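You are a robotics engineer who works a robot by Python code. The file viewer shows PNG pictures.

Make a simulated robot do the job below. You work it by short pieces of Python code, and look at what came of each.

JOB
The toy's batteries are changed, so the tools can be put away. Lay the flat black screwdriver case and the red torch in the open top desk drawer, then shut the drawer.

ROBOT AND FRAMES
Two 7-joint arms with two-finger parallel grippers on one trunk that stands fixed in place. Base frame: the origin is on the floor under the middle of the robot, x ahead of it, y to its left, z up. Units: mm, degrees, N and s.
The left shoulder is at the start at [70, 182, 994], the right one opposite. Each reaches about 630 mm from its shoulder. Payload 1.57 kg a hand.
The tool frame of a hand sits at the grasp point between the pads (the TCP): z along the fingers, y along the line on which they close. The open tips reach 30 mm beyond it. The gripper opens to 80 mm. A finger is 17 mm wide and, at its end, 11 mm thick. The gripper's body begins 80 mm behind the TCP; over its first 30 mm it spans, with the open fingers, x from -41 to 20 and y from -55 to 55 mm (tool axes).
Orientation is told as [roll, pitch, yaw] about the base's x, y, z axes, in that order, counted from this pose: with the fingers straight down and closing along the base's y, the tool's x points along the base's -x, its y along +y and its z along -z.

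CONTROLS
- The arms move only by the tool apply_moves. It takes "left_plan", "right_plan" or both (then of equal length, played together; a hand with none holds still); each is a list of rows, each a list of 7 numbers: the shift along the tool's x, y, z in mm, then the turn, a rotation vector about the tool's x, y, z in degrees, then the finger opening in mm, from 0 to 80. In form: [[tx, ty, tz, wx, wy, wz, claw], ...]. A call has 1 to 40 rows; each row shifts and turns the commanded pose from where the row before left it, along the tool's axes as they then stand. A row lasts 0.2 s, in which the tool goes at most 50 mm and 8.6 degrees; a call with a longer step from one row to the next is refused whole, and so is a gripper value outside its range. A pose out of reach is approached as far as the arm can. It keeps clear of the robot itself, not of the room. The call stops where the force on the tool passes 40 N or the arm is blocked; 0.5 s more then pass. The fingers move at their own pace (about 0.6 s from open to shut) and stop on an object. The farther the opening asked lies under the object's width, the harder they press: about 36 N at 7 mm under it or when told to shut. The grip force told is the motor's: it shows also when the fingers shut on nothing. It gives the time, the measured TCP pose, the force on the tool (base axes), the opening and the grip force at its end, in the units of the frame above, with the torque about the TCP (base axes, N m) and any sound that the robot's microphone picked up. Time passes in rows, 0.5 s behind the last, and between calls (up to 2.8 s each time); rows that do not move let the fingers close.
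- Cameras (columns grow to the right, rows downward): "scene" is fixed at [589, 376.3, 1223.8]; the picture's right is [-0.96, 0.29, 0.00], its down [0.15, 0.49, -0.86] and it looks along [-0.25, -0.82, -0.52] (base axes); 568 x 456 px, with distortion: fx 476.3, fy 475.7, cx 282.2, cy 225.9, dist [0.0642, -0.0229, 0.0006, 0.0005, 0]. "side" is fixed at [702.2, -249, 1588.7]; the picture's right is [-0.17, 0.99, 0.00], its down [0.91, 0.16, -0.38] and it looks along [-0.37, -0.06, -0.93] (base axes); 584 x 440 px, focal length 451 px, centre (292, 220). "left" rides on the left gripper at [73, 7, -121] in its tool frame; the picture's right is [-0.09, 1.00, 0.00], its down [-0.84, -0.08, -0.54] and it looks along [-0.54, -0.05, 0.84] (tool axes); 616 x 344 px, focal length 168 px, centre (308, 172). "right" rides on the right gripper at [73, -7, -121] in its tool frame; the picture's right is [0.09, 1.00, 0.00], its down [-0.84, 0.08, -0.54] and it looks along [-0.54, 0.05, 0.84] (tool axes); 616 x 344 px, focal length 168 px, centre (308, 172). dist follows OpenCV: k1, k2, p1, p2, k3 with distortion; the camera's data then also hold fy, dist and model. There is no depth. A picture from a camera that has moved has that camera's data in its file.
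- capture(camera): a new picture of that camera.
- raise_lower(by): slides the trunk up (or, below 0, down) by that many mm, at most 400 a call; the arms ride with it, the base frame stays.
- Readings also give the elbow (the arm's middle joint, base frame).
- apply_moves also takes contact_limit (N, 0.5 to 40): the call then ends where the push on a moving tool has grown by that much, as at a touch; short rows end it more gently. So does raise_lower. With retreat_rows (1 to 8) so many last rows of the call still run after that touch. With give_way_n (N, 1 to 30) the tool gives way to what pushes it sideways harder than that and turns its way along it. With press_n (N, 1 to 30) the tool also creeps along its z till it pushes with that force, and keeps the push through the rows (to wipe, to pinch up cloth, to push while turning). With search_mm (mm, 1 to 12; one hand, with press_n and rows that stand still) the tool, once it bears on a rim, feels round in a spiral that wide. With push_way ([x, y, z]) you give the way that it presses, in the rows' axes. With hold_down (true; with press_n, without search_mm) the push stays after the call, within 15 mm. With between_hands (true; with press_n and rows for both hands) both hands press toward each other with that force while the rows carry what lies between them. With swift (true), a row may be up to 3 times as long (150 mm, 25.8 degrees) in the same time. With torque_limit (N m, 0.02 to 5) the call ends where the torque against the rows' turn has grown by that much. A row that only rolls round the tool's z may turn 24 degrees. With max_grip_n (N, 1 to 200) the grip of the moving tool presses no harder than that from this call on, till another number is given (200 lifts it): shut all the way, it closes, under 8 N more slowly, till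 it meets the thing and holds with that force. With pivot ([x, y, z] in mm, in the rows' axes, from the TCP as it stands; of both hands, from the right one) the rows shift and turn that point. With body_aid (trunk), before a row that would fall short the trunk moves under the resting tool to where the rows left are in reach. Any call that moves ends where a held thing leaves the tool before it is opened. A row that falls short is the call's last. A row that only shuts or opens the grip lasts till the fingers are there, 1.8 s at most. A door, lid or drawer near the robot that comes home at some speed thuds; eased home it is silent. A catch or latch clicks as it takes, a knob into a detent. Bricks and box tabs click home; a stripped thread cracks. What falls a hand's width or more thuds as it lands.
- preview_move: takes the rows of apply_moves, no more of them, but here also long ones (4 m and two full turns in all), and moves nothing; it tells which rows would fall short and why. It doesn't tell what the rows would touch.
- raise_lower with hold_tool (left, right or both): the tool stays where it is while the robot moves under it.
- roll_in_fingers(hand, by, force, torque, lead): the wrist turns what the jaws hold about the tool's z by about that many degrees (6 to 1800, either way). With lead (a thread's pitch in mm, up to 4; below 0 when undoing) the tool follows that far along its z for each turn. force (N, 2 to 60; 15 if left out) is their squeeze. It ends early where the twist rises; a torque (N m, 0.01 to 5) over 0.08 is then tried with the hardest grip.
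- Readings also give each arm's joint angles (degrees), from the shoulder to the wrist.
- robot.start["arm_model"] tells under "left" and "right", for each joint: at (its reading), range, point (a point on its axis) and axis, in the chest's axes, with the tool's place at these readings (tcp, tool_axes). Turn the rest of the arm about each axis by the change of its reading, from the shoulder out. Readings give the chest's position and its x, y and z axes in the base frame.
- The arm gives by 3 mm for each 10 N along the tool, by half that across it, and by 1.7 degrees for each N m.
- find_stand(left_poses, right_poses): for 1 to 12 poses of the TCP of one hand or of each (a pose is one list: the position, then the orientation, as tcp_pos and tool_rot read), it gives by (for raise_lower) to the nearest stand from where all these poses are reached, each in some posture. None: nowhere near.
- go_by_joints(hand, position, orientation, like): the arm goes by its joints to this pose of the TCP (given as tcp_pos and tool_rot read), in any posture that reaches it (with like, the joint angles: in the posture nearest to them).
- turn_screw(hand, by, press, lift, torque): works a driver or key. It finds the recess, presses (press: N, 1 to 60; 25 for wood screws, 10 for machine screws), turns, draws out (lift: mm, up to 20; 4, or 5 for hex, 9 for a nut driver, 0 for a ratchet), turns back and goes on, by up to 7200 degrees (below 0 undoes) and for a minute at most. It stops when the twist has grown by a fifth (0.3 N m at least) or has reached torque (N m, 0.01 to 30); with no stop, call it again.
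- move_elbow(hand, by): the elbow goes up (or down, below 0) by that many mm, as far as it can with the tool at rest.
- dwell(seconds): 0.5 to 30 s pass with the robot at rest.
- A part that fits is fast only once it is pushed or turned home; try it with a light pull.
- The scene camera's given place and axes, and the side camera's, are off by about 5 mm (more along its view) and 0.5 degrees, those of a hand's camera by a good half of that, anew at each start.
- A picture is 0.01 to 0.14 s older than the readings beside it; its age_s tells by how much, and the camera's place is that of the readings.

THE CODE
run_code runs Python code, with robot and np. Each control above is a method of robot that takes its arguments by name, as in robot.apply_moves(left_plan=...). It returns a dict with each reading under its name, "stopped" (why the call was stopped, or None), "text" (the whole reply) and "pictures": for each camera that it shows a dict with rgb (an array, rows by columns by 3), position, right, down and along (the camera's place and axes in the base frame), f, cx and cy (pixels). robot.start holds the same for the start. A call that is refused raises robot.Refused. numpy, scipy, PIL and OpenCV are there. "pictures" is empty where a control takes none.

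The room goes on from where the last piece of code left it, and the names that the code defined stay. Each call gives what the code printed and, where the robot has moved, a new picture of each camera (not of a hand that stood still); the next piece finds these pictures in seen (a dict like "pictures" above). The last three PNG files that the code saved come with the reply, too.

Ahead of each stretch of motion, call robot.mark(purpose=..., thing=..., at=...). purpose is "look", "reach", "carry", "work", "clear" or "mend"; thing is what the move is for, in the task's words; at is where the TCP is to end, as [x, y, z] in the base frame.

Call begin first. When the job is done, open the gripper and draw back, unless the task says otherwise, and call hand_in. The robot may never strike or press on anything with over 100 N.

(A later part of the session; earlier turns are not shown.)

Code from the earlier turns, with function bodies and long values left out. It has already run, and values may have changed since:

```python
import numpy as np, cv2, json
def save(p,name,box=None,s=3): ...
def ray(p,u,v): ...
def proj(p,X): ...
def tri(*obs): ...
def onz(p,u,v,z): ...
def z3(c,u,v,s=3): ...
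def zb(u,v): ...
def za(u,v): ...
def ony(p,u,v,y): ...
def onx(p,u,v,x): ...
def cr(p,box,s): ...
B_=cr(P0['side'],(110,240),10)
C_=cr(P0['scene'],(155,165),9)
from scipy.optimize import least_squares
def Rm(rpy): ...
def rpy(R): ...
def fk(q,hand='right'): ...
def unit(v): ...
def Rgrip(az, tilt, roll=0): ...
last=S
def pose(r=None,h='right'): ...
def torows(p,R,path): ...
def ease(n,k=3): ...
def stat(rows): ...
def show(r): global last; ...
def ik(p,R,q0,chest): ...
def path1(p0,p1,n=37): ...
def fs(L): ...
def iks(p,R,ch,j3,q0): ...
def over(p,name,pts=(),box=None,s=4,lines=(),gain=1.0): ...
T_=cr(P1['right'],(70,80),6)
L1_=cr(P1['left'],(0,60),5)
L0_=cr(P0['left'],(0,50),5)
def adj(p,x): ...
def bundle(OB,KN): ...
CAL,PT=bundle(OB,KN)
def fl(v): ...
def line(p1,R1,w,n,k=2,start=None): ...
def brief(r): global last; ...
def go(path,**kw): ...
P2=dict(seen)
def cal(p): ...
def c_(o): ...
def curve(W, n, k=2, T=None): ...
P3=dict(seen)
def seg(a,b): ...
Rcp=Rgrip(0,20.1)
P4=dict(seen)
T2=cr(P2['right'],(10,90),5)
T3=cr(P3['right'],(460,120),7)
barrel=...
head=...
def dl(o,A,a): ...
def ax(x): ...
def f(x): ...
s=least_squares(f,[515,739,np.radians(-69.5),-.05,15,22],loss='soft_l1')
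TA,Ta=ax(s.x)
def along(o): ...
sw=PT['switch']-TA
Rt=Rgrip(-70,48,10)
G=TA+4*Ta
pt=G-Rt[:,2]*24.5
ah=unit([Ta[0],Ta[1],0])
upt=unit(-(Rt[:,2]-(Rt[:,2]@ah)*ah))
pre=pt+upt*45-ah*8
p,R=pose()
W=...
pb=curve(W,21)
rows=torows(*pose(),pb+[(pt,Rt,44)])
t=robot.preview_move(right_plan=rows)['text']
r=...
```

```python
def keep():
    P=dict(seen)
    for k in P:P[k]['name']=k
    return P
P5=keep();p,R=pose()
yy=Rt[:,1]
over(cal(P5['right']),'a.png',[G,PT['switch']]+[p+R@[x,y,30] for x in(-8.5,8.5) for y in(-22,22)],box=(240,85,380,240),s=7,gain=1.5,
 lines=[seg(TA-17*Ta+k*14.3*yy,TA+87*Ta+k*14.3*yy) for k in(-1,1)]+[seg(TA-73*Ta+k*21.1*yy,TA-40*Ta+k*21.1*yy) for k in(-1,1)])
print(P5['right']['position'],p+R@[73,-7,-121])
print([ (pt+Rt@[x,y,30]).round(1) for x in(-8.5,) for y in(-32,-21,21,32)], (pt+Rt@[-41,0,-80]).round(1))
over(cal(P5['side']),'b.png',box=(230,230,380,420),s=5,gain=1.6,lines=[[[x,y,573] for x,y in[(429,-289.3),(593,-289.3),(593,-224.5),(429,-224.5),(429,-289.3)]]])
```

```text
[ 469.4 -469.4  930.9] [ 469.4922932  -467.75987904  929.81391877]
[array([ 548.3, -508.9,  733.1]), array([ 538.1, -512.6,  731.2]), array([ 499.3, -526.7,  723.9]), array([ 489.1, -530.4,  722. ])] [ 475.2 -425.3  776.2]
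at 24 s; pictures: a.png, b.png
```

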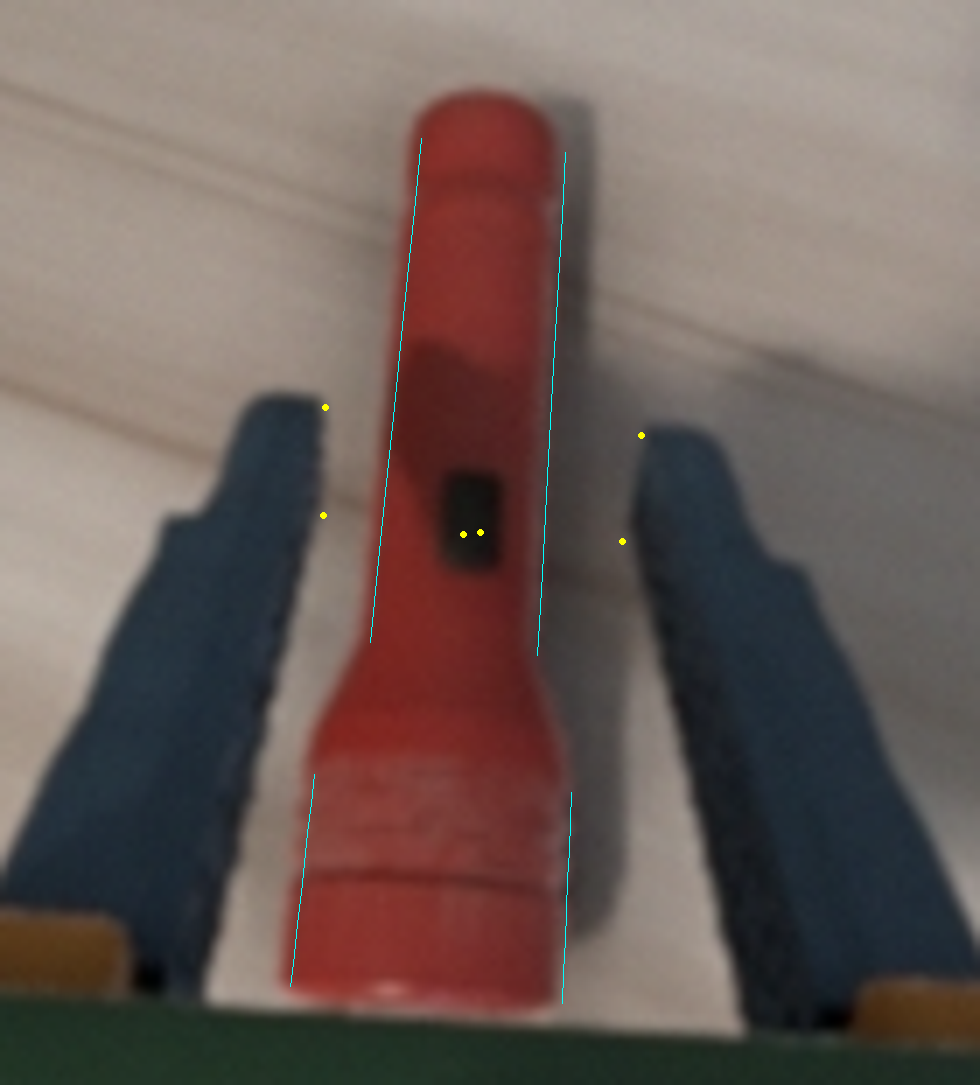

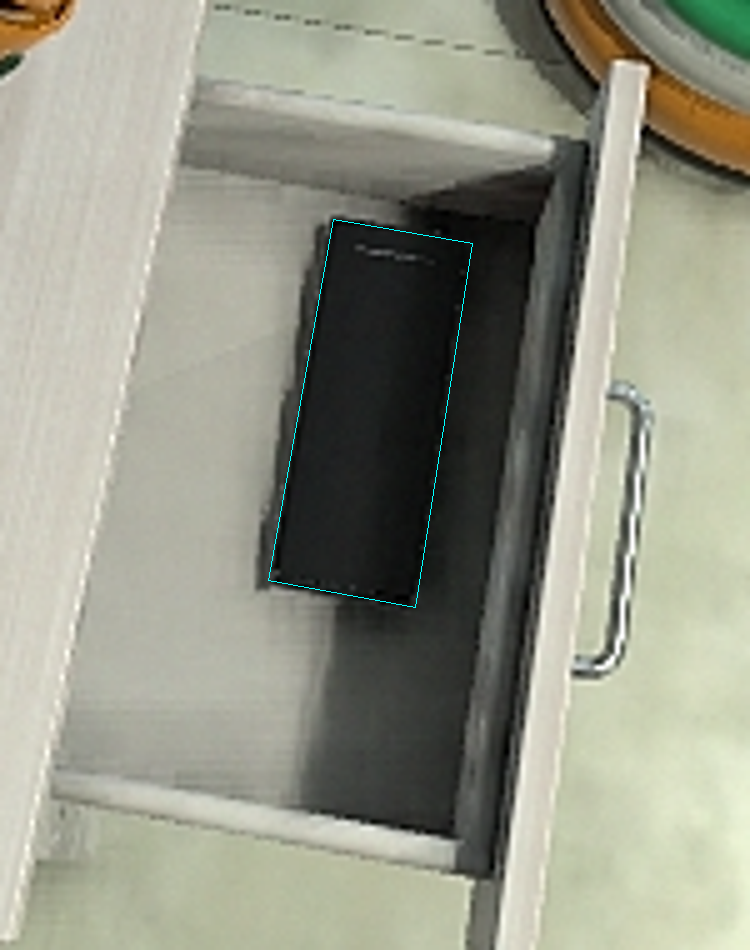

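```python
pt2=pt-1.2*Rt[:,1]+1.0*ah+[0,0,-0.3]
robot.mark(purpose="reach",thing="red torch",at=fl(pt2))
r=go(line(pt2,Rt,40,6))
if r['stopped'] is None and np.linalg.norm(r['right_ft_force'])<4:
    r=robot.apply_moves(right_plan=[[0,0,0,0,0,0,18]]);brief(r)
print(pt2)
```

```text
6 rows; max 10.9 0.07
stopped None {'tcp_pos': [509.6, -506.7, 752.4], 'tool_rot': [-15.2, 47.2, 99.1], 'ft_force': [0.5, -0.6, 0.0], 'wrist_torque': [-0.04, -0.03, -0.01], 'width': 39.6, 'grip_force': 0.1, 'joint angles': [86.7, 49.1, -85.8, 45.5, -136.8, 65.4, 80.9], 'elbow': [230.1, -330.9, 895.2]}
right joints allow a turn about the tool's z of: [100.0, -260.0]
chest position: [2.4, -1.4, 902.8]
stopped None {'tcp_pos': [509.7, -506.3, 752.5], 'tool_rot': [-15.2, 47.0, 99.1], 'ft_force': [0.8, 0.5, 1.5], 'mean force': [-0.33, 0.0, 0.0], 'wrist_torque': [0.02, -0.03, -0.02], 'width': 28.0, 'grip_force': 36.0, 'joint angles': [86.7, 49.1, -85.8, 45.6, -136.8, 65.4, 80.9], 'elbow': [230.1, -330.9, 895.2]}
right joints allow a turn about the tool's z of: [100.0, -260.0]
chest position: [2.4, -1.3, 902.8]
[ 510.16244381 -506.1509266   753.44356746]
at 26 s; pictures: scene, right, side
```

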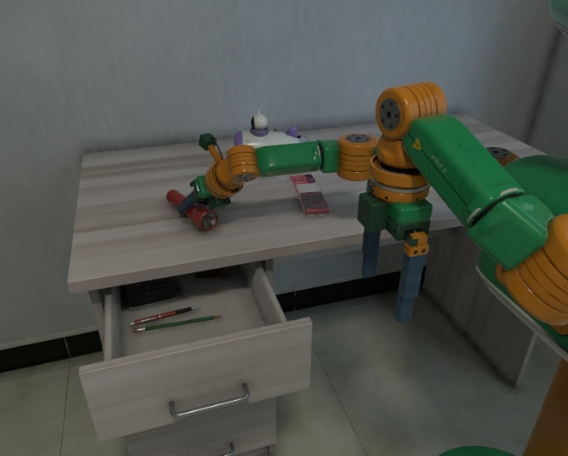

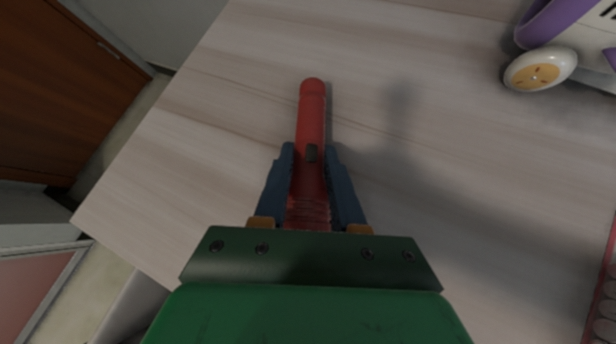

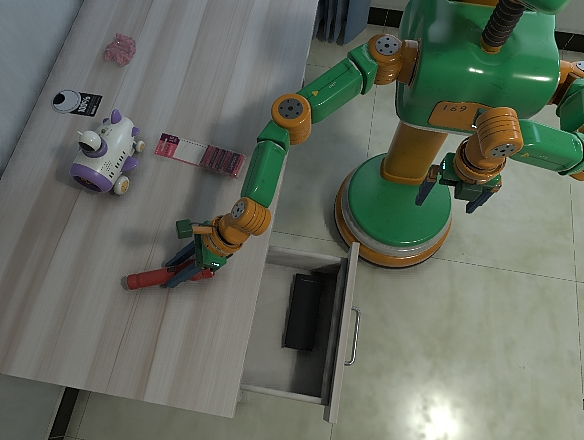

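```python
P6=keep();pg,Rg=pose()
def boxpts(x,y,z,n=5): return np.array(np.meshgrid(np.linspace(*x,n),np.linspace(*y,n),np.linspace(*z,n))).reshape(3,-1).T
def cyl(r,z0,z1): return np.array([[r*np.cos(a),r*np.sin(a),z] for a in np.linspace(0,6.283,24) for z in np.linspace(z0,z1,8)])
def handpts(w):
    return {'fingers':np.vstack([boxpts((-8.5,8.5),(k*w/2,k*(w/2+11)),(0,30)) for k in(-1,1)]+[boxpts((-10,10),(k*w/2,k*(w/2+15)),(-80,0)) for k in(-1,1)]),
     'body':np.vstack([boxpts((-22,22),(-max(44,w/2+15),max(44,w/2+15)),(-125,-80),7),boxpts((-41,0),(-18,18),(-125,-80))]),
     'wrist':np.vstack([cyl(37,-170,-120),cyl(40,-245,-180)]),'cam':boxpts((55,95),(-25,12),(-150,-115))}
e1=unit(np.cross(Ta,[0,0,1]));e2=np.cross(Ta,e1)
tor=np.array([TA+s*Ta+rr*(e1*np.cos(a)+e2*np.sin(a)) for s,rr in[(-73,21),(-55,21),(-40,21),(-17,14.3),(20,14.3),(55,14.3),(87,14.3)] for a in np.linspace(0,6.283,20)])
torT=(tor-pg)@Rg;torT[:,1]-=torT[:,1].mean();GT=Rg.T@(G-pg);GT[1]=0
ENV={'desk':([-400,-950,696],[745,-349.5,720]),'near':([398,-600,545],[410,-186,655]),'far':([683,-600,545],[696,-186,655]),'front':([398,-197.5,545],[696,-180,655]),'panel':([372,-180,539],[722,-166,690]),'case':([429,-289.5,556],[593,-224.5,573]),'pencil':([489,-382,556],[663,-368,564]),'cab':([370,-900,0],[392,-365,696])}
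def clear(path,env,extra=None,top=9):
    out={}
    for i,(p,R,w) in enumerate(path):
        H=handpts(max(w,28) if extra is not None else w)
        if extra is not None:H['torch']=extra
        for k,X in H.items():
            Y=p+X@R.T
            for e,(lo,hi) in (env(i) if callable(env) else env).items():
                d=np.maximum(lo-Y,Y-np.array(hi));d=np.where(d.max(1)<0,d.max(1),np.linalg.norm(np.maximum(d,0),axis=1)).min()
                if d<out.get((k,e),(1e9,))[0]:out[k,e]=(round(float(d),1),i)
    print(sorted(out.items(),key=lambda t:t[1][0])[:top])
Rtp=Rgrip(-2,48,-13);ptp=np.array([584,-325,574])-Rtp@GT;print(ptp,GT)
W=[[*pg,-70,48,10,18],[507,-496,785,-68,48,9,18],[525,-420,800,-45,48,3,18],[545,-315,790,-12,48,-7,18],[555,-282,735,-2,48,-12,18],[560,-296,675,-2,48,-13,18]]
pa=curve(W,19)
dn=line(ptp+[0,2,12],Rtp,18,6,start=pa[-1][:2])+[(ptp,Rtp,18),(ptp,Rtp,37)]
clear(pa[2:]+dn,ENV,torT,12)
print('lowest finger',(ptp+handpts(37)['fingers']@Rtp.T)[:,2].min(),'torch',(ptp+torT@Rtp.T)[:,2].min())
rows=torows(*pose(),pa+dn+[(ptp-[0,0,5],Rtp,37)]);stat(rows);print(robot.preview_move(right_plan=rows)['text'])
ch=np.array(last['chest position']);qq,e,el=iks(ptp,Rtp,ch,-86,[60,40,-86,55,-140,40,50]);print(qq.round(),el.round(),(ptp-210*Rtp[:,2]).round())
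```

```text
[ 566.89689215 -320.97307163  588.84650354] [ 0.20796136  0.         23.00234488]
[(('fingers', 'case'), (1.1, 24)), (('body', 'desk'), (9.3, 22)), (('torch', 'case'), (9.5, 23)), (('fingers', 'pencil'), (13.1, 24)), (('torch', 'far'), (15.1, 24)), (('wrist', 'near'), (17.4, 24)), (('wrist', 'desk'), (17.6, 22)), (('torch', 'pencil'), (24.8, 23)), (('fingers', 'desk'), (25.9, 20)), (('body', 'case'), (34.7, 23)), (('torch', 'desk'), (36.0, 0)), (('body', 'near'), (36.4, 23))]
lowest finger 556.4961888567433 torch 555.0945530363045
28 rows; max 27.9 6.01
every row is in reach
[  61.   39.  -86.   51. -147.   27.   46.] [ 231. -303.  815.] [ 412. -284.  726.]
at 26 s; pictures: scene, side
```

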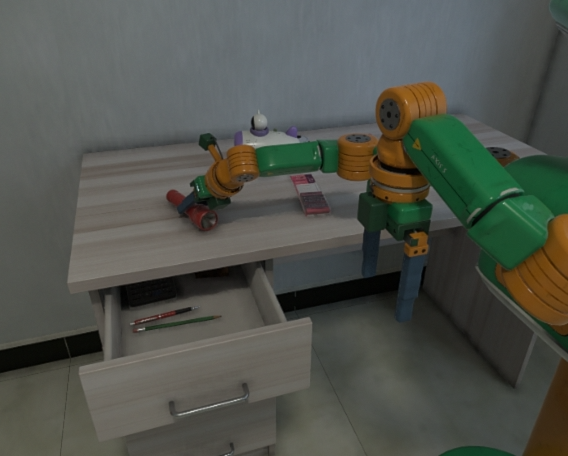

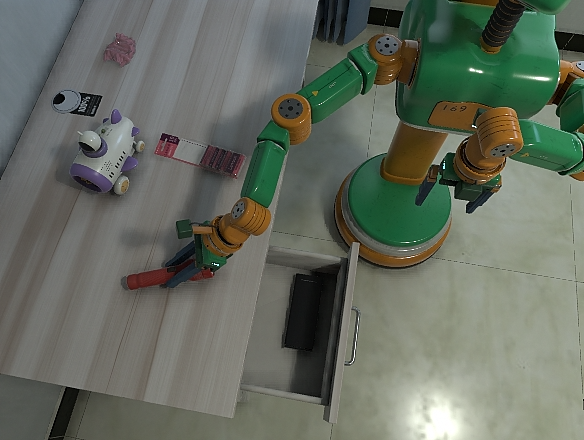

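```python
Rtp=Rgrip(-2.5,48,-14);ptp=np.array([584,-329.5,575])-Rtp@GT
W[-1]=[560,-297,675,-2.5,48,-14,18]
pa=curve(W,19)
dn=line(ptp+[0,2,12],Rtp,18,6,start=pa[-1][:2])+[(ptp,Rtp,18),(ptp,Rtp,36)]
clear(pa[2:]+dn,ENV,torT,7)
robot.mark(purpose="carry",thing="red torch",at=fl(ptp))
r=go(pa)
```

```text
[(('fingers', 'case'), (5.3, 24)), (('body', 'desk'), (7.1, 22)), (('fingers', 'pencil'), (10.6, 24)), (('torch', 'case'), (13.4, 24)), (('torch', 'far'), (15.0, 22)), (('wrist', 'desk'), (15.6, 22)), (('wrist', 'near'), (18.0, 23))]
19 rows; max 27.8 6.02
stopped None {'tcp_pos': [559.7, -297.4, 675.7], 'tool_rot': [20.4, 46.4, -167.3], 'ft_force': [-0.1, -0.5, -2.3], 'wrist_torque': [0.0, -0.02, 0.0], 'width': 28.2, 'grip_force': 35.6, 'joint angles': [77.2, 50.1, -93.4, 79.7, -143.7, 47.0, 51.5], 'elbow': [223.3, -338.0, 869.0]}
right joints allow a turn about the tool's z of: [160.0, -250.0]
chest position: [2.8, -2.3, 902.3]
at 30 s; pictures: scene, right, side
```

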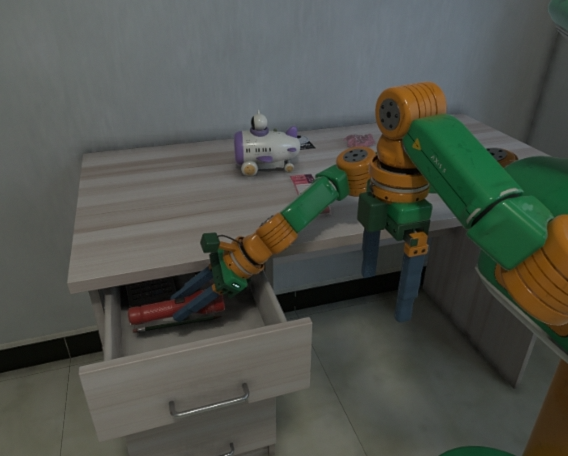

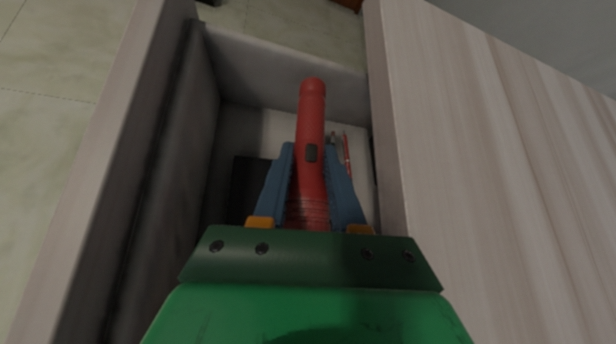

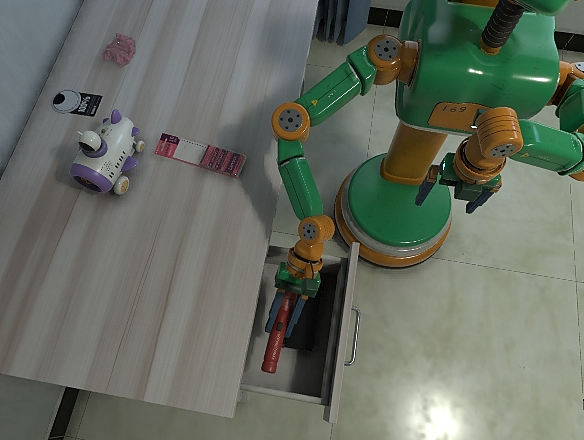

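```python
r=go(line(ptp+[0,3,14],Rtp,18,7))
if r['stopped'] is None and np.linalg.norm(r['right_ft_force'])<4.5:
    r=go(line(ptp+[0,-0.5,-7],Rtp,18,12,k=0),contact_limit=3)
print(ptp)
```

```text
7 rows; max 15.3 0.06
stopped None {'tcp_pos': [566.8, -323.0, 602.5], 'tool_rot': [20.9, 45.9, -167.1], 'ft_force': [-0.7, -0.4, -3.2], 'wrist_torque': [-0.03, 0.01, -0.01], 'width': 28.2, 'grip_force': 36.6, 'joint angles': [66.3, 42.6, -93.3, 58.4, -148.3, 30.8, 52.2], 'elbow': [230.4, -311.1, 833.4]}
right joints allow a turn about the tool's z of: [160.0, -270.0]
chest position: [2.9, -2.3, 902.3]
12 rows; max 1.7 0.03
stopped stopped in row 12 (right hand): the force on the tool changed by as much as was asked; the commanded pose now lies on the row's line, as far along as the tool got {'tcp_pos': [566.6, -323.7, 589.0], 'tool_rot': [20.7, 45.8, -167.7], 'ft_force': [0.4, -0.7, -0.6], 'wrist_torque': [0.01, -0.12, 0.01], 'width': 28.2, 'grip_force': 36.4, 'joint angles': [64.1, 40.1, -92.7, 53.5, -149.4, 28.4, 52.9], 'elbow': [237.1, -305.5, 818.8]}
right joints allow a turn about the tool's z of: [170.0, -270.0]
chest position: [2.5, -2.0, 902.2]
stopped in row 12 (right hand): the force on the tool changed by as much as was asked; the commanded pose now lies on the row's line, as far along as the tool got
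[ 566.94396384 -325.06563503  589.78442273]
at 35 s; pictures: scene, right, side
```

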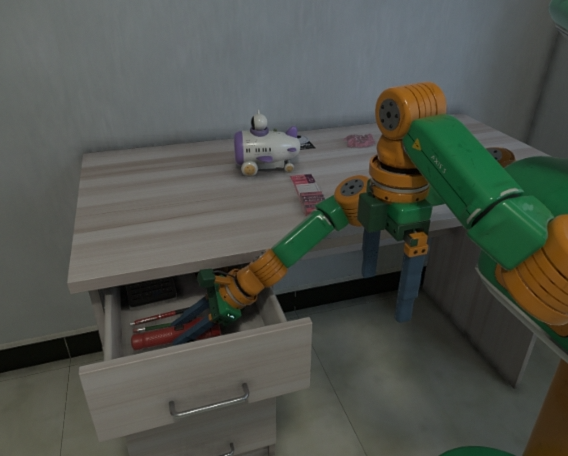

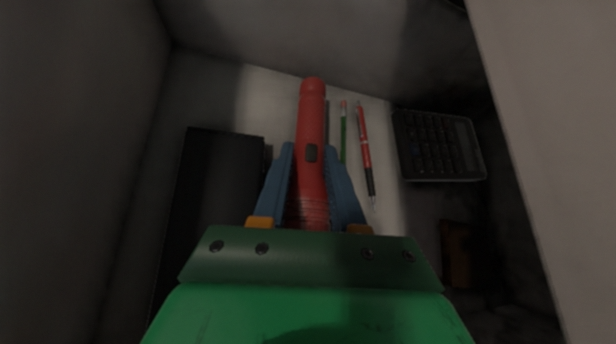

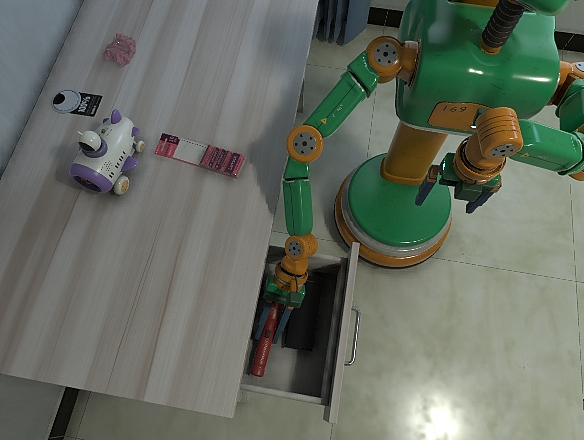

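```python
P7=keep()
print('lower drawer face', onx(*c_(za(1296,1150)),372), onx(*c_(za(400,1280)),722), onx(*c_(L1_(935,345)),372), onx(*c_(za(1028,1282)),487.3),'cabinet front',onx(*c_(za(1280,250)),370))
ch=np.array(last['chest position']);pl,Rl=pose(h='left');LH=np.vstack(list(handpts(80).values()));LH=pl+LH@Rl.T
def segd(X,a,b):
    t=np.clip((X-a)@(b-a)/((b-a)@(b-a)),0,1);return np.linalg.norm(X-a-t[:,None]*(b-a),axis=1).min()
def boxd(Y,lo,hi):
    d=np.maximum(lo-Y,Y-np.array(hi));return np.where(d.max(1)<0,d.max(1),np.linalg.norm(np.maximum(d,0),axis=1)).min()
H0=handpts(0);HB=np.vstack([H0['body'],H0['wrist'],H0['cam']])
for x,z in [(547,650),(547,630),(520,640)]:
  for az,ti,ro in [(-20,35,-20),(-20,45,-20),(-25,50,-20),(-25,40,-25),(-25,57,-15),(-15,30,-27)]:
    R=Rgrip(az,ti,ro);Fg=H0['fingers']@R.T;tip=Fg[Fg[:,1].argmin()];p=np.array([x,-166,z])-tip
    q1,e,el=iks(p+[0,15,0],R,ch,-100,[60,10,-100,60,-140,60,80]);q2,e2,el2=iks(p+[0,-190,0],R,ch,-100,q1)
    w=p+[0,15,0]-210*R[:,2]
    print((x,z),(az,ti,ro),'panel',boxd(p+HB@R.T,*ENV['panel']).round(),'desk',boxd(p+[0,-190,0]+HB@R.T,*ENV['desk']).round(),'left',round(segd(LH,el,w)-40),q1.round(),round(e),q2.round(),round(e2))
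```

```text
lower drawer face [ 372.  -382.1  172.5] [ 722.  -381.   239.3] [ 372.  -385.1  523. ] [ 487.3 -389.8  124.1] cabinet front [ 370.  -400.   626.1]
(547, 650) (-20, 35, -20) panel 46.0 desk 20.0 left -16 [  82.   -0. -100.   46. -129.   82.   68.] 0 [  83.   39. -100.   65. -130.   67.   54.] 0
(547, 650) (-20, 45, -20) panel 33.0 desk 16.0 left -18 [  78.    6. -100.   63. -143.   86.   79.] 0 [  79.   46. -100.   79. -146.   65.   67.] 0
(547, 650) (-25, 50, -20) panel 34.0 desk 23.0 left -17 [  76.    2. -100.   59. -149.   88.   83.] 0 [  76.   44. -100.   79. -153.   69.   75.] 0
(547, 650) (-25, 40, -25) panel 50.0 desk 31.0 left -39 [  78.  -11. -100.   29. -135.   82.   66.] 0 [  80.   35. -100.   64. -139.   72.   61.] 0
(547, 650) (-25, 57, -15) panel 25.0 desk 18.0 left 3 [  72.    8. -100.   69. -160.   89.   92.] 0 [  74.   48. -103.   85. -164.   65.   87.] 0
(547, 650) (-15, 30, -27) panel 54.0 desk 27.0 left -39 [  81.  -12. -100.   24. -126.   80.   51.] 0 [  83.   33. -100.   58. -128.   71.   44.] 0
(547, 630) (-20, 35, -20) panel 31.0 desk 16.0 left -20 [  79.   -2. -100.   42. -131.   80.   68.] 0 [  80.   38. -100.   62. -131.   65.   55.] 0
(547, 630) (-20, 45, -20) panel 23.0 desk 16.0 left -8 [  75.    5. -100.   59. -146.   83.   79.] 0 [  76.   44. -100.   76. -148.   63.   69.] 0
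(547, 630) (-25, 50, -20) panel 30.0 desk 22.0 left -4 [  72.    0. -100.   54. -151.   85.   84.] 0 [  73.   42. -100.   75. -155.   66.   77.] 0
(547, 630) (-25, 40, -25) panel 39.0 desk 28.0 left -25 [  74.  -19. -100.   12. -137.   75.   62.] 1 [  73.    4. -100.    2. -125.   52.   37.] 31
(547, 630) (-25, 57, -15) panel 24.0 desk 17.0 left 16 [  69.    6. -100.   65. -162.   86.   93.] 0 [  76.   45. -111.   81. -164.   62.   94.] 1
(547, 630) (-15, 30, -27) panel 38.0 desk 21.0 left -38 [  77.  -17. -100.   12. -127.   75.   48.] 2 [  76.    7. -100.    2. -115.   56.   19.] 23
(520, 640) (-20, 35, -20) panel 38.0 desk 17.0 left -17 [  81.    6. -100.   63. -131.   88.   77.] 0 [  82.   46. -100.   78. -134.   71.   61.] 0
(520, 640) (-20, 45, -20) panel 27.0 desk 16.0 left -14 [  76.   10. -100.   75. -146.   91.   85.] 0 [  77.   51. -100.   89. -150.   69.   72.] 0
(520, 640) (-25, 50, -20) panel 31.0 desk 23.0 left -6 [  73.    6. -100.   71. -151.   94.   89.] 0 [  74.   49. -100.   89. -157.   73.   79.] 0
(520, 640) (-25, 40, -25) panel 44.0 desk 30.0 left -31 [  77.   -2. -100.   52. -138.   91.   77.] 0 [  79.   41. -100.   77. -142.   77.   67.] 0
(520, 640) (-25, 57, -15) panel 25.0 desk 17.0 left 14 [  69.   11. -100.   79. -163.   95.   96.] 0 [  83.   50. -119.   94. -164.   67.   99.] 1
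(520, 640) (-15, 30, -27) panel 46.0 desk 22.0 left -24 [  81.    0. -100.   51. -129.   89.   65.] 0 [  82.   41. -100.   72. -132.   75.   52.] 0
at 35 s; pictures: none, as the robot has not moved
```

```python
print(tri(c_(za(910,1058)),c_(zb(878,700)),c_(L0_(1428,600)),c_(L1_(1412,628))))
def pushpose(x,az,ti,ro,yb=-137.5,zb_=587):
    R=Rgrip(az,ti,ro)
    Fg=np.array([[a,11,b] for a in(-8.5,8.5) for b in np.linspace(-20,30,101)])@R.T
    p=np.array([x,0,zb_])-R@[0,11,12]
    Y=Fg+p;m=abs(Y[:,2]-zb_)<5
    p[1]+=(yb+np.sqrt(25-(Y[m,2]-zb_)**2)-Y[m,1]).max();return p,R
for x in (547,525):
  for az,ti,ro in [(-5,45,-20),(-10,45,-15),(-15,45,-12),(-10,52,-18),(-15,52,-12),(-18,55,-8),(-15,55,-15),(-20,50,-8),(-20,60,-5),(-22,55,0)]:
    p,R=pushpose(x,az,ti,ro)
    q1,e,el=iks(p+[0,12,0],R,ch,-93,[60,10,-100,60,-140,60,80]);q2,e2,el2=iks(p+[0,-217,0],R,ch,-93,[65,40,-93,60,-140,50,70])
    w=p+[0,12,0]-210*R[:,2]
    print(x,(az,ti,ro),'panel',boxd(p+HB@R.T,*ENV['panel']).round(),'desk',boxd(p+[0,-217,0]+HB@R.T,*ENV['desk']).round(),'left',round(segd(LH,el,w)-40),w.round(),q1.round(),round(e),q2.round(),round(e2))
```

```text
(array([ 546.8, -138.7,  586. ]), [0.3, 0.8, 0.6, 0.5])
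547 (-5, 45, -20) panel 28.0 desk 12.0 left 33 [396. -41. 731.] [  64.    5.  -93.   54. -161.   68.   69.] 0 [  64.   45.  -93.   65. -155.   41.   57.] 0
547 (-10, 45, -15) panel 31.0 desk 10.0 left 28 [401. -40. 736.] [  65.    4.  -93.   52. -158.   68.   75.] 0 [  65.   44.  -93.   64. -152.   41.   61.] 0
547 (-15, 45, -12) panel 35.0 desk 11.0 left 22 [407. -34. 738.] [  65.    1.  -93.   48. -156.   68.   78.] 0 [  65.   42.  -93.   62. -150.   44.   65.] 0
547 (-10, 52, -18) panel 33.0 desk 18.0 left 36 [384. -35. 714.] [  64.    4. -101.   54. -164.   68.   83.] 0 [  74.   42. -117.   66. -164.   39.   88.] 4
547 (-15, 52, -12) panel 37.0 desk 17.0 left 34 [388. -33. 718.] [  64.    3.  -98.   53. -164.   68.   88.] 0 [  67.   44. -103.   66. -164.   41.   84.] 1
547 (-18, 55, -8) panel 37.0 desk 20.0 left 35 [383. -32. 712.] [  65.    2. -103.   53. -164.   68.   97.] 0 [  79.   39. -128.   66. -164.   39.  109.] 6
547 (-15, 55, -15) panel 39.0 desk 24.0 left 34 [383. -27. 707.] [  64.    0. -104.   50. -164.   69.   91.] 0 [  80.   36. -134.   66. -164.   41.  108.] 5
547 (-20, 50, -8) panel 37.0 desk 17.0 left 28 [398. -28. 727.] [  63.    0.  -93.   48. -163.   69.   88.] 0 [  63.   42.  -93.   65. -160.   44.   80.] 0
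547 (-20, 60, -5) panel 38.0 desk 27.0 left 36 [373. -29. 697.] [  66.    0. -113.   52. -164.   68.  110.] 0 [  84.   29. -147.   64. -164.   41.  132.] 18
547 (-22, 55, 0) panel 33.0 desk 18.0 left 35 [383. -36. 714.] [  65.    4. -103.   56. -164.   68.  106.] 0 [  77.   41. -123.   67. -164.   38.  113.] 7
525 (-5, 45, -20) panel 28.0 desk 12.0 left 39 [374. -41. 731.] [  62.   10.  -93.   66. -163.   75.   73.] 0 [  62.   50.  -93.   75. -160.   45.   62.] 0
525 (-10, 45, -15) panel 31.0 desk 10.0 left 34 [379. -40. 736.] [  63.    9.  -93.   65. -161.   74.   78.] 0 [  63.   50.  -93.   75. -156.   45.   66.] 0
525 (-15, 45, -12) panel 35.0 desk 11.0 left 29 [385. -34. 738.] [  64.    7.  -93.   62. -159.   75.   83.] 0 [  64.   48.  -93.   74. -155.   48.   70.] 0
525 (-10, 52, -18) panel 33.0 desk 18.0 left 40 [362. -35. 714.] [  65.    7. -105.   66. -164.   75.   88.] 0 [  83.   42. -134.   76. -164.   42.  100.] 10
525 (-15, 52, -12) panel 37.0 desk 17.0 left 39 [366. -33. 718.] [  64.    7. -101.   65. -164.   75.   93.] 0 [  77.   46. -121.   76. -164.   44.   97.] 6
525 (-18, 55, -8) panel 37.0 desk 20.0 left 39 [361. -32. 712.] [  66.    6. -106.   65. -164.   75.  102.] 0 [  88.   36. -146.   76. -164.   42.  124.] 11
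525 (-15, 55, -15) panel 39.0 desk 24.0 left 39 [361. -27. 707.] [  65.    4. -107.   62. -164.   76.   95.] 0 [  87.   34. -147.   75. -164.   45.  119.] 10
525 (-20, 50, -8) panel 37.0 desk 17.0 left 35 [376. -28. 727.] [  62.    6.  -95.   61. -164.   76.   93.] 0 [  62.   48.  -93.   75. -164.   49.   84.] 0
525 (-20, 60, -5) panel 38.0 desk 27.0 left 39 [351. -29. 697.] [  68.    3. -116.   64. -164.   75.  114.] 0 [  87.   32. -147.   74. -164.   47.  131.] 27
525 (-22, 55, 0) panel 33.0 desk 18.0 left 39 [361. -36. 714.] [  66.    8. -106.   67. -164.   74.  111.] 0 [  85.   41. -136.   76. -164.   41.  123.] 14
at 35 s; pictures: none, as the robot has not moved
```

```python
ph,Rh=pushpose(545,-18,48,-13,yb=-138.5,zb_=586);print(ph)
p,R=pose()
W=[[*p,-2.5,48,-14,36],[567,-312,635,-2.5,48,-14,36],[568,-280,710,-1,48,-10,30],[572,-215,745,0,48,-3,10],[572,-142,730,0,48,0,0],[560,-112,675,-6,48,-4,0],[*(ph+[0,14,0]),-18,48,-13,0]]
pb=curve(W,20)
E=dict(ENV);E['handle']=([482,-166,581],[611,-133.5,591])
clear(pb[2:],E,None,8)
qq=np.array(last['right_joint angles'])
for a,B,w in pb[6:]:
    qq,e,el=iks(a,B,ch,-93,qq);wr=a-210*B[:,2];print(a.round(),round(segd(LH,el,wr)-40),qq.round(),round(e))
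rows=torows(p,R,pb+[(ph+[0,-y,0],Rh,0) for y in (30,70,110,150,190,225)]);stat(rows);print(robot.preview_move(right_plan=rows)['text'])
print('desk at end',boxd(ph+[0,-217,0]+HB@Rh.T,*ENV['desk']))
```

```text
[ 540.38895817 -114.15168011  591.34930839]
[(('body', 'desk'), (10.5, 0)), (('fingers', 'handle'), (11.6, 17)), (('fingers', 'panel'), (19.2, 9)), (('fingers', 'desk'), (20.2, 0)), (('wrist', 'desk'), (26.7, 0)), (('body', 'panel'), (30.4, 12)), (('fingers', 'case'), (34.7, 0)), (('body', 'near'), (50.2, 0))]
[ 569. -262.  726.] 130 [  86.   48.  -93.   80. -131.   50.   46.] 0
[ 571. -240.  739.] 117 [  88.   46.  -93.   81. -128.   51.   48.] 0
[ 572. -216.  745.] 102 [  89.   43.  -93.   82. -128.   53.   51.] 0
[ 572. -190.  743.] 84 [  89.   40.  -93.   82. -130.   55.   56.] 0
[ 572. -162.  737.] 65 [  88.   35.  -93.   82. -132.   56.   61.] 0
[ 572. -141.  729.] 51 [  86.   32.  -93.   81. -134.   57.   64.] 0
[ 569. -127.  713.] 36 [  84.   28.  -93.   80. -139.   59.   68.] 0
[ 564. -116.  690.] 23 [  80.   23.  -93.   78. -145.   63.   73.] 0
[ 559. -111.  669.] 13 [  76.   19.  -93.   74. -149.   66.   77.] 0
[ 554. -106.  649.] 10 [  73.   15.  -93.   70. -153.   68.   79.] 0
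[ 550. -103.  630.] 13 [  70.   10.  -93.   64. -156.   70.   81.] 0
[ 545. -101.  610.] 19 [  66.    5.  -93.   55. -159.   70.   82.] 0
[ 542. -100.  598.] 21 [  64.    0.  -93.   48. -160.   70.   82.] 0
[ 540. -100.  591.] 22 [  63.   -3.  -93.   43. -161.   69.   82.] 0
26 rows; max 44.0 3.63
every row is in reach
desk at end 18.91597972436224
at 35 s; pictures: scene, side
```

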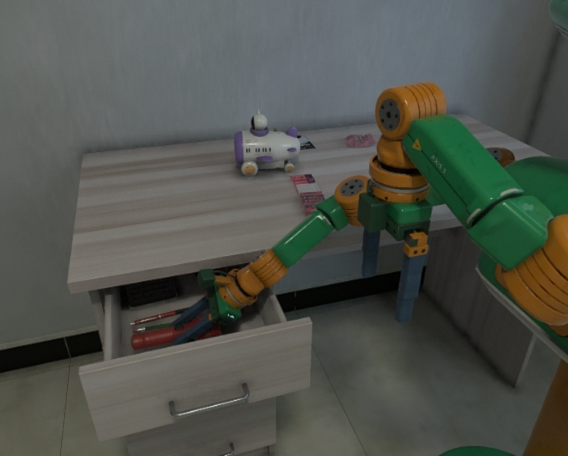

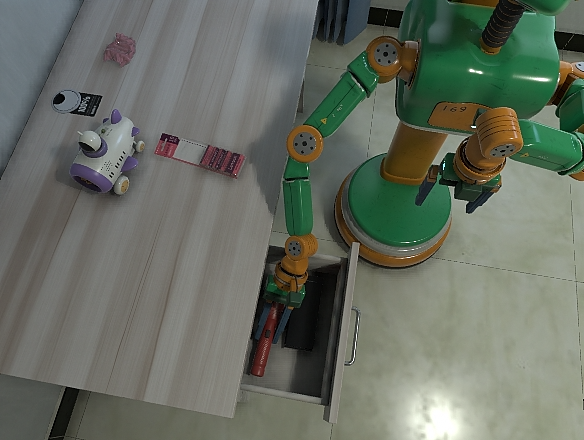

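```python
ph0,Rh0=pushpose(550,-10,48,-8,yb=-138.5,zb_=586);ph1,Rh1=pushpose(550,-18,48,-13,yb=-138.5,zb_=586);print(ph0,ph1)
W=[[*p,-2.5,48,-14,36],[567,-312,635,-2.5,48,-14,36],[568,-280,710,-1,48,-10,30],[574,-215,747,0,48,-3,10],[578,-143,730,0,48,0,0],[572,-119,670,-3,48,-2,0],[*(ph0+[0,13,0]),-10,48,-8,0]]
pb=curve(W,18)
clear(pb[2:],E,None,8)
qq=np.array(last['right_joint angles'])
def pushpath(d0,d1,n,k=2):
    out=[]
    for s in ease(n,k):
        d=d0+(d1-d0)*s;t=np.clip((d-10)/150,0,1)
        a,B=pushpose(550,-10-8*t,48,-8-5*t,yb=-138.5-d,zb_=586);out.append((a,B,0))
    return out
pp=pushpath(-13,225,12)
for a,B,w in pb[9:]+pp:
    qq,e,el=iks(a,B,ch,-93,qq);wr=a-210*B[:,2];print(a.round(),round(segd(LH,el,wr)-40),qq.round(),round(e),boxd(a+HB@B.T,*ENV['desk']).round())
rows=torows(p,R,pb+pp);stat(rows);print(robot.preview_move(right_plan=rows)['text'])
```

```text
[ 543.30333507 -117.64900579  592.42051997] [ 545.38895817 -114.15168011  591.34930839]
[(('body', 'desk'), (10.8, 0)), (('fingers', 'handle'), (11.0, 13)), (('body', 'panel'), (15.3, 11)), (('fingers', 'panel'), (17.9, 8)), (('fingers', 'desk'), (20.6, 0)), (('wrist', 'desk'), (27.7, 0)), (('fingers', 'case'), (38.2, 0)), (('wrist', 'panel'), (40.1, 12))]
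[ 577. -173.  741.] 75 [  88.   36.  -93.   80. -130.   55.   58.] 0 146.0
[ 578. -147.  732.] 59 [  87.   32.  -93.   78. -133.   56.   62.] 0 166.0
[ 577. -133.  716.] 47 [  84.   28.  -93.   77. -136.   56.   65.] 0 176.0
[ 574. -123.  687.] 38 [  80.   25.  -93.   74. -143.   57.   70.] 0 186.0
[ 570. -117.  661.] 31 [  75.   21.  -93.   71. -148.   58.   73.] 0 195.0
[ 564. -111.  637.] 29 [  71.   18.  -93.   68. -153.   59.   77.] 0 204.0
[ 555. -107.  614.] 32 [  67.   14.  -93.   65. -158.   62.   80.] 0 212.0
[ 547. -105.  600.] 37 [  65.   11.  -93.   62. -161.   63.   81.] 0 218.0
[ 543. -105.  592.] 41 [  64.   10.  -93.   61. -162.   64.   82.] 0 221.0
[ 543. -113.  592.] 44 [  64.   12.  -93.   62. -162.   64.   82.] 0 213.0
[ 543. -128.  592.] 51 [  64.   16.  -93.   65. -162.   63.   82.] 0 198.0
[ 544. -152.  592.] 60 [  64.   19.  -93.   67. -162.   63.   82.] 0 177.0
[ 544. -175.  592.] 70 [  64.   22.  -93.   68. -162.   62.   81.] 0 156.0
[ 544. -198.  592.] 81 [  64.   25.  -93.   68. -161.   61.   80.] 0 135.0
[ 545. -221.  592.] 92 [  64.   28.  -93.   68. -161.   60.   79.] 0 114.0
[ 545. -245.  592.] 104 [  64.   30.  -93.   67. -160.   58.   78.] 0 94.0
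[ 545. -268.  591.] 117 [  64.   33.  -93.   65. -160.   56.   77.] 0 74.0
[ 545. -292.  591.] 132 [  64.   35.  -93.   64. -159.   53.   76.] 0 53.0
[ 545. -315.  591.] 149 [  64.   38.  -93.   62. -158.   49.   74.] 0 32.0
[ 545. -331.  591.] 160 [  64.   40.  -93.   61. -157.   46.   72.] 0 19.0
[ 545. -339.  591.] 166 [  64.   40.  -93.   60. -156.   44.   71.] 0 12.0
30 rows; max 31.2 2.84
every row is in reach
at 35 s; pictures: scene, side
```

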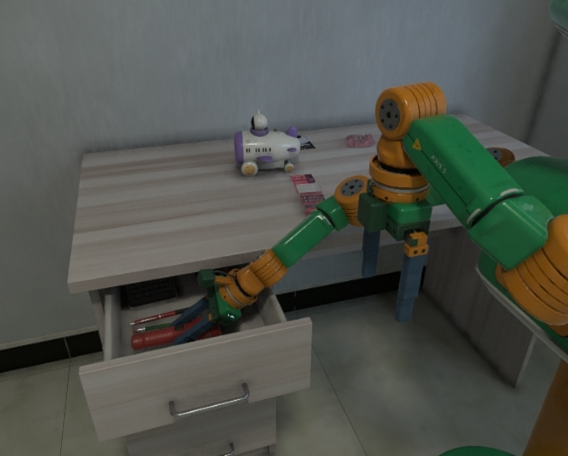

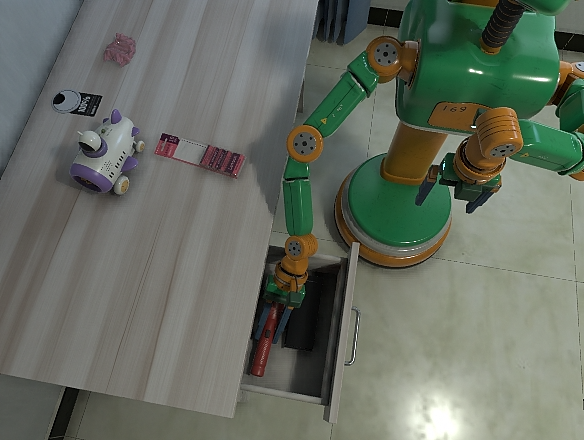

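```python
pb=curve(W,20)
pb=[(a,B,36 if i<6 else 0) for i,(a,B,w) in enumerate(pb)]
robot.mark(purpose="clear",thing="red torch",at=[568,-280,710])
r=robot.apply_moves(right_plan=[[0,0,0,0,0,0,36]]);brief(r)
if r['right_width']>34:
    robot.mark(purpose="reach",thing="top desk drawer",at=fl(pb[-1][0]))
    r=go(pb)
```

```text
stopped None {'tcp_pos': [566.5, -323.4, 589.1], 'tool_rot': [20.0, 46.1, -168.2], 'ft_force': [-0.8, -0.5, 0.5], 'mean force': [-0.32, -0.11, 0.29], 'wrist_torque': [0.0, -0.01, 0.0], 'width': 36.2, 'grip_force': 0.0, 'joint angles': [64.1, 40.3, -92.6, 53.5, -148.9, 27.9, 52.8], 'elbow': [234.1, -306.2, 820.2]}
right joints allow a turn about the tool's z of: [170.0, -270.0]
chest position: [2.4, -2.0, 902.3]
20 rows; max 27.7 2.59
stopped None {'tcp_pos': [541.9, -105.5, 592.2], 'tool_rot': [12.1, 47.1, 179.2], 'ft_force': [-0.9, 0.2, -0.7], 'wrist_torque': [0.0, 0.0, 0.0], 'width': 0.1, 'grip_force': 26.4, 'joint angles': [69.9, 10.2, -104.4, 62.5, -154.7, 62.5, 88.5], 'elbow': [275.1, -199.9, 818.8]}
right joints allow a turn about the tool's z of: [90.0, -280.0]
chest position: [3.5, -1.8, 901.4]
at 40 s; pictures: scene, right, side
```

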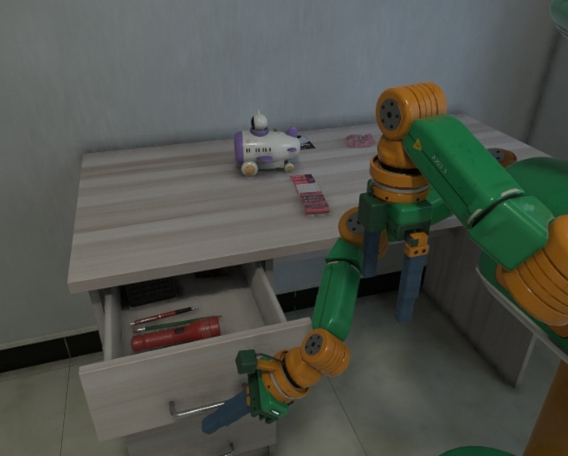

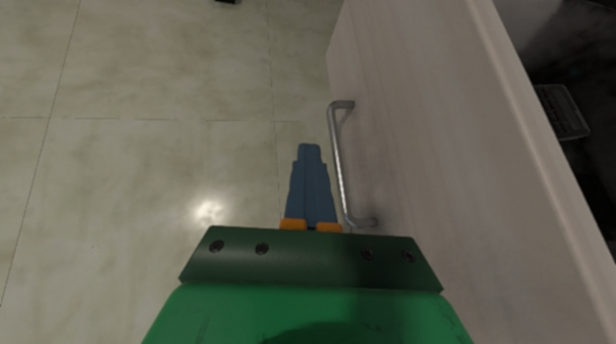

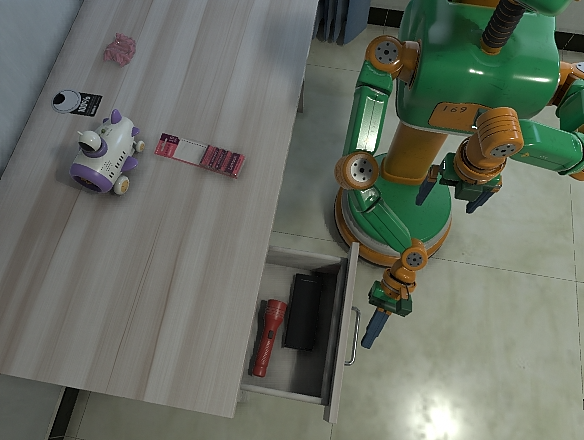

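```python
P8=keep()
print(tri(c_(za(670,1036)),c_(L1_(1390,706)),(cal(P8['right']),353,104)),tri(c_(za(1108,928)),c_(L0_(1376,523)),(cal(P8['right']),375,223)))
pp=pushpath(-12,195,24,k=7)
robot.mark(purpose="work",thing="top desk drawer",at=fl(ph1+[0,-217,0]))
r=go(pp)
```

```text
(array([ 606.2, -162.4,  587.4]), [1.0, 1.7, 2.3]) (array([ 488.2, -164.1,  584.3]), [1.9, 1.0, 2.0])
24 rows; max 11.9 0.77
stopped None {'tcp_pos': [546.2, -309.2, 588.7], 'tool_rot': [18.5, 46.6, 175.8], 'ft_force': [1.4, 3.1, -2.9], 'wrist_torque': [0.05, 0.0, 0.09], 'width': 0.1, 'grip_force': 26.3, 'joint angles': [73.3, 36.4, -111.6, 64.2, -153.0, 46.5, 85.2], 'elbow': [245.6, -293.9, 841.4]}
right joints allow a turn about the tool's z of: [100.0, -280.0]
chest position: [2.3, -1.7, 901.4]
at 46 s; pictures: scene, right, side
```

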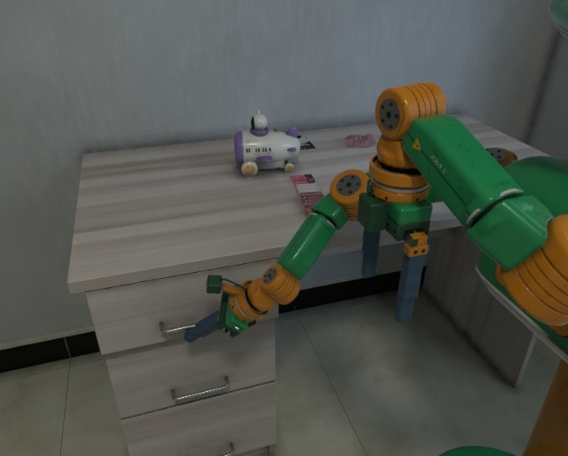

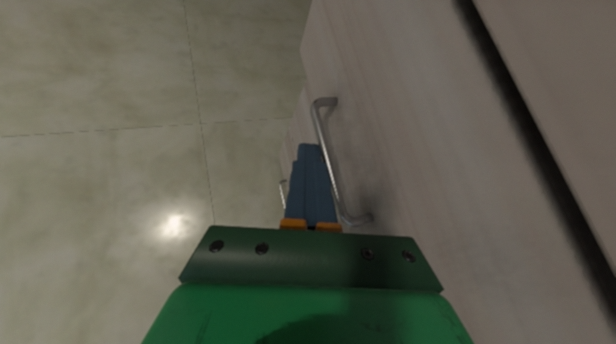

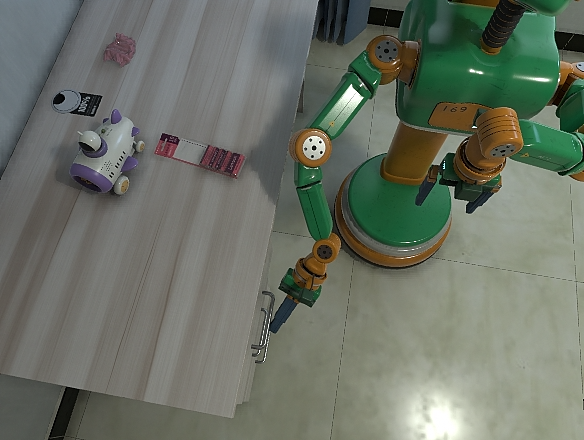

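```python
p,R=pose()
print('desk gap at most',boxd(p+[0,-32,0]+HB@R.T,*ENV['desk']))
r=go(line(p+[0,-32,0],R,0,13,k=0),contact_limit=9)
over(cal({**robot.capture(camera='scene')['pictures']['scene'],'name':'scene'}),'a.png',box=(60,240,320,456),s=5,gain=1.5)
over(cal({**robot.capture(camera='side')['pictures']['side'],'name':'side'}),'b.png',box=(200,230,350,430),s=6,gain=1.3)
```

```text
desk gap at most 10.754076899471146
13 rows; max 2.5 0.0
stopped stopped in row 13 (right hand): the force on the tool changed by as much as was asked; the commanded pose now lies on the row's line, as far along as the tool got {'tcp_pos': [546.8, -335.2, 589.3], 'tool_rot': [18.5, 46.6, 176.1], 'ft_force': [0.8, 4.7, -0.9], 'wrist_torque': [-0.01, -0.02, 0.06], 'width': 0.1, 'grip_force': 26.8, 'joint angles': [72.8, 39.3, -111.2, 61.3, -152.4, 41.2, 82.3], 'elbow': [243.1, -305.2, 838.6]}
right joints allow a turn about the tool's z of: [110.0, -270.0]
chest position: [1.9, -1.3, 901.4]
heard: thud
stopped in row 13 (right hand): the force on the tool changed by as much as was asked; the commanded pose now lies on the row's line, as far along as the tool got
at 49 s; pictures: scene, right, side, a.png, b.png
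```

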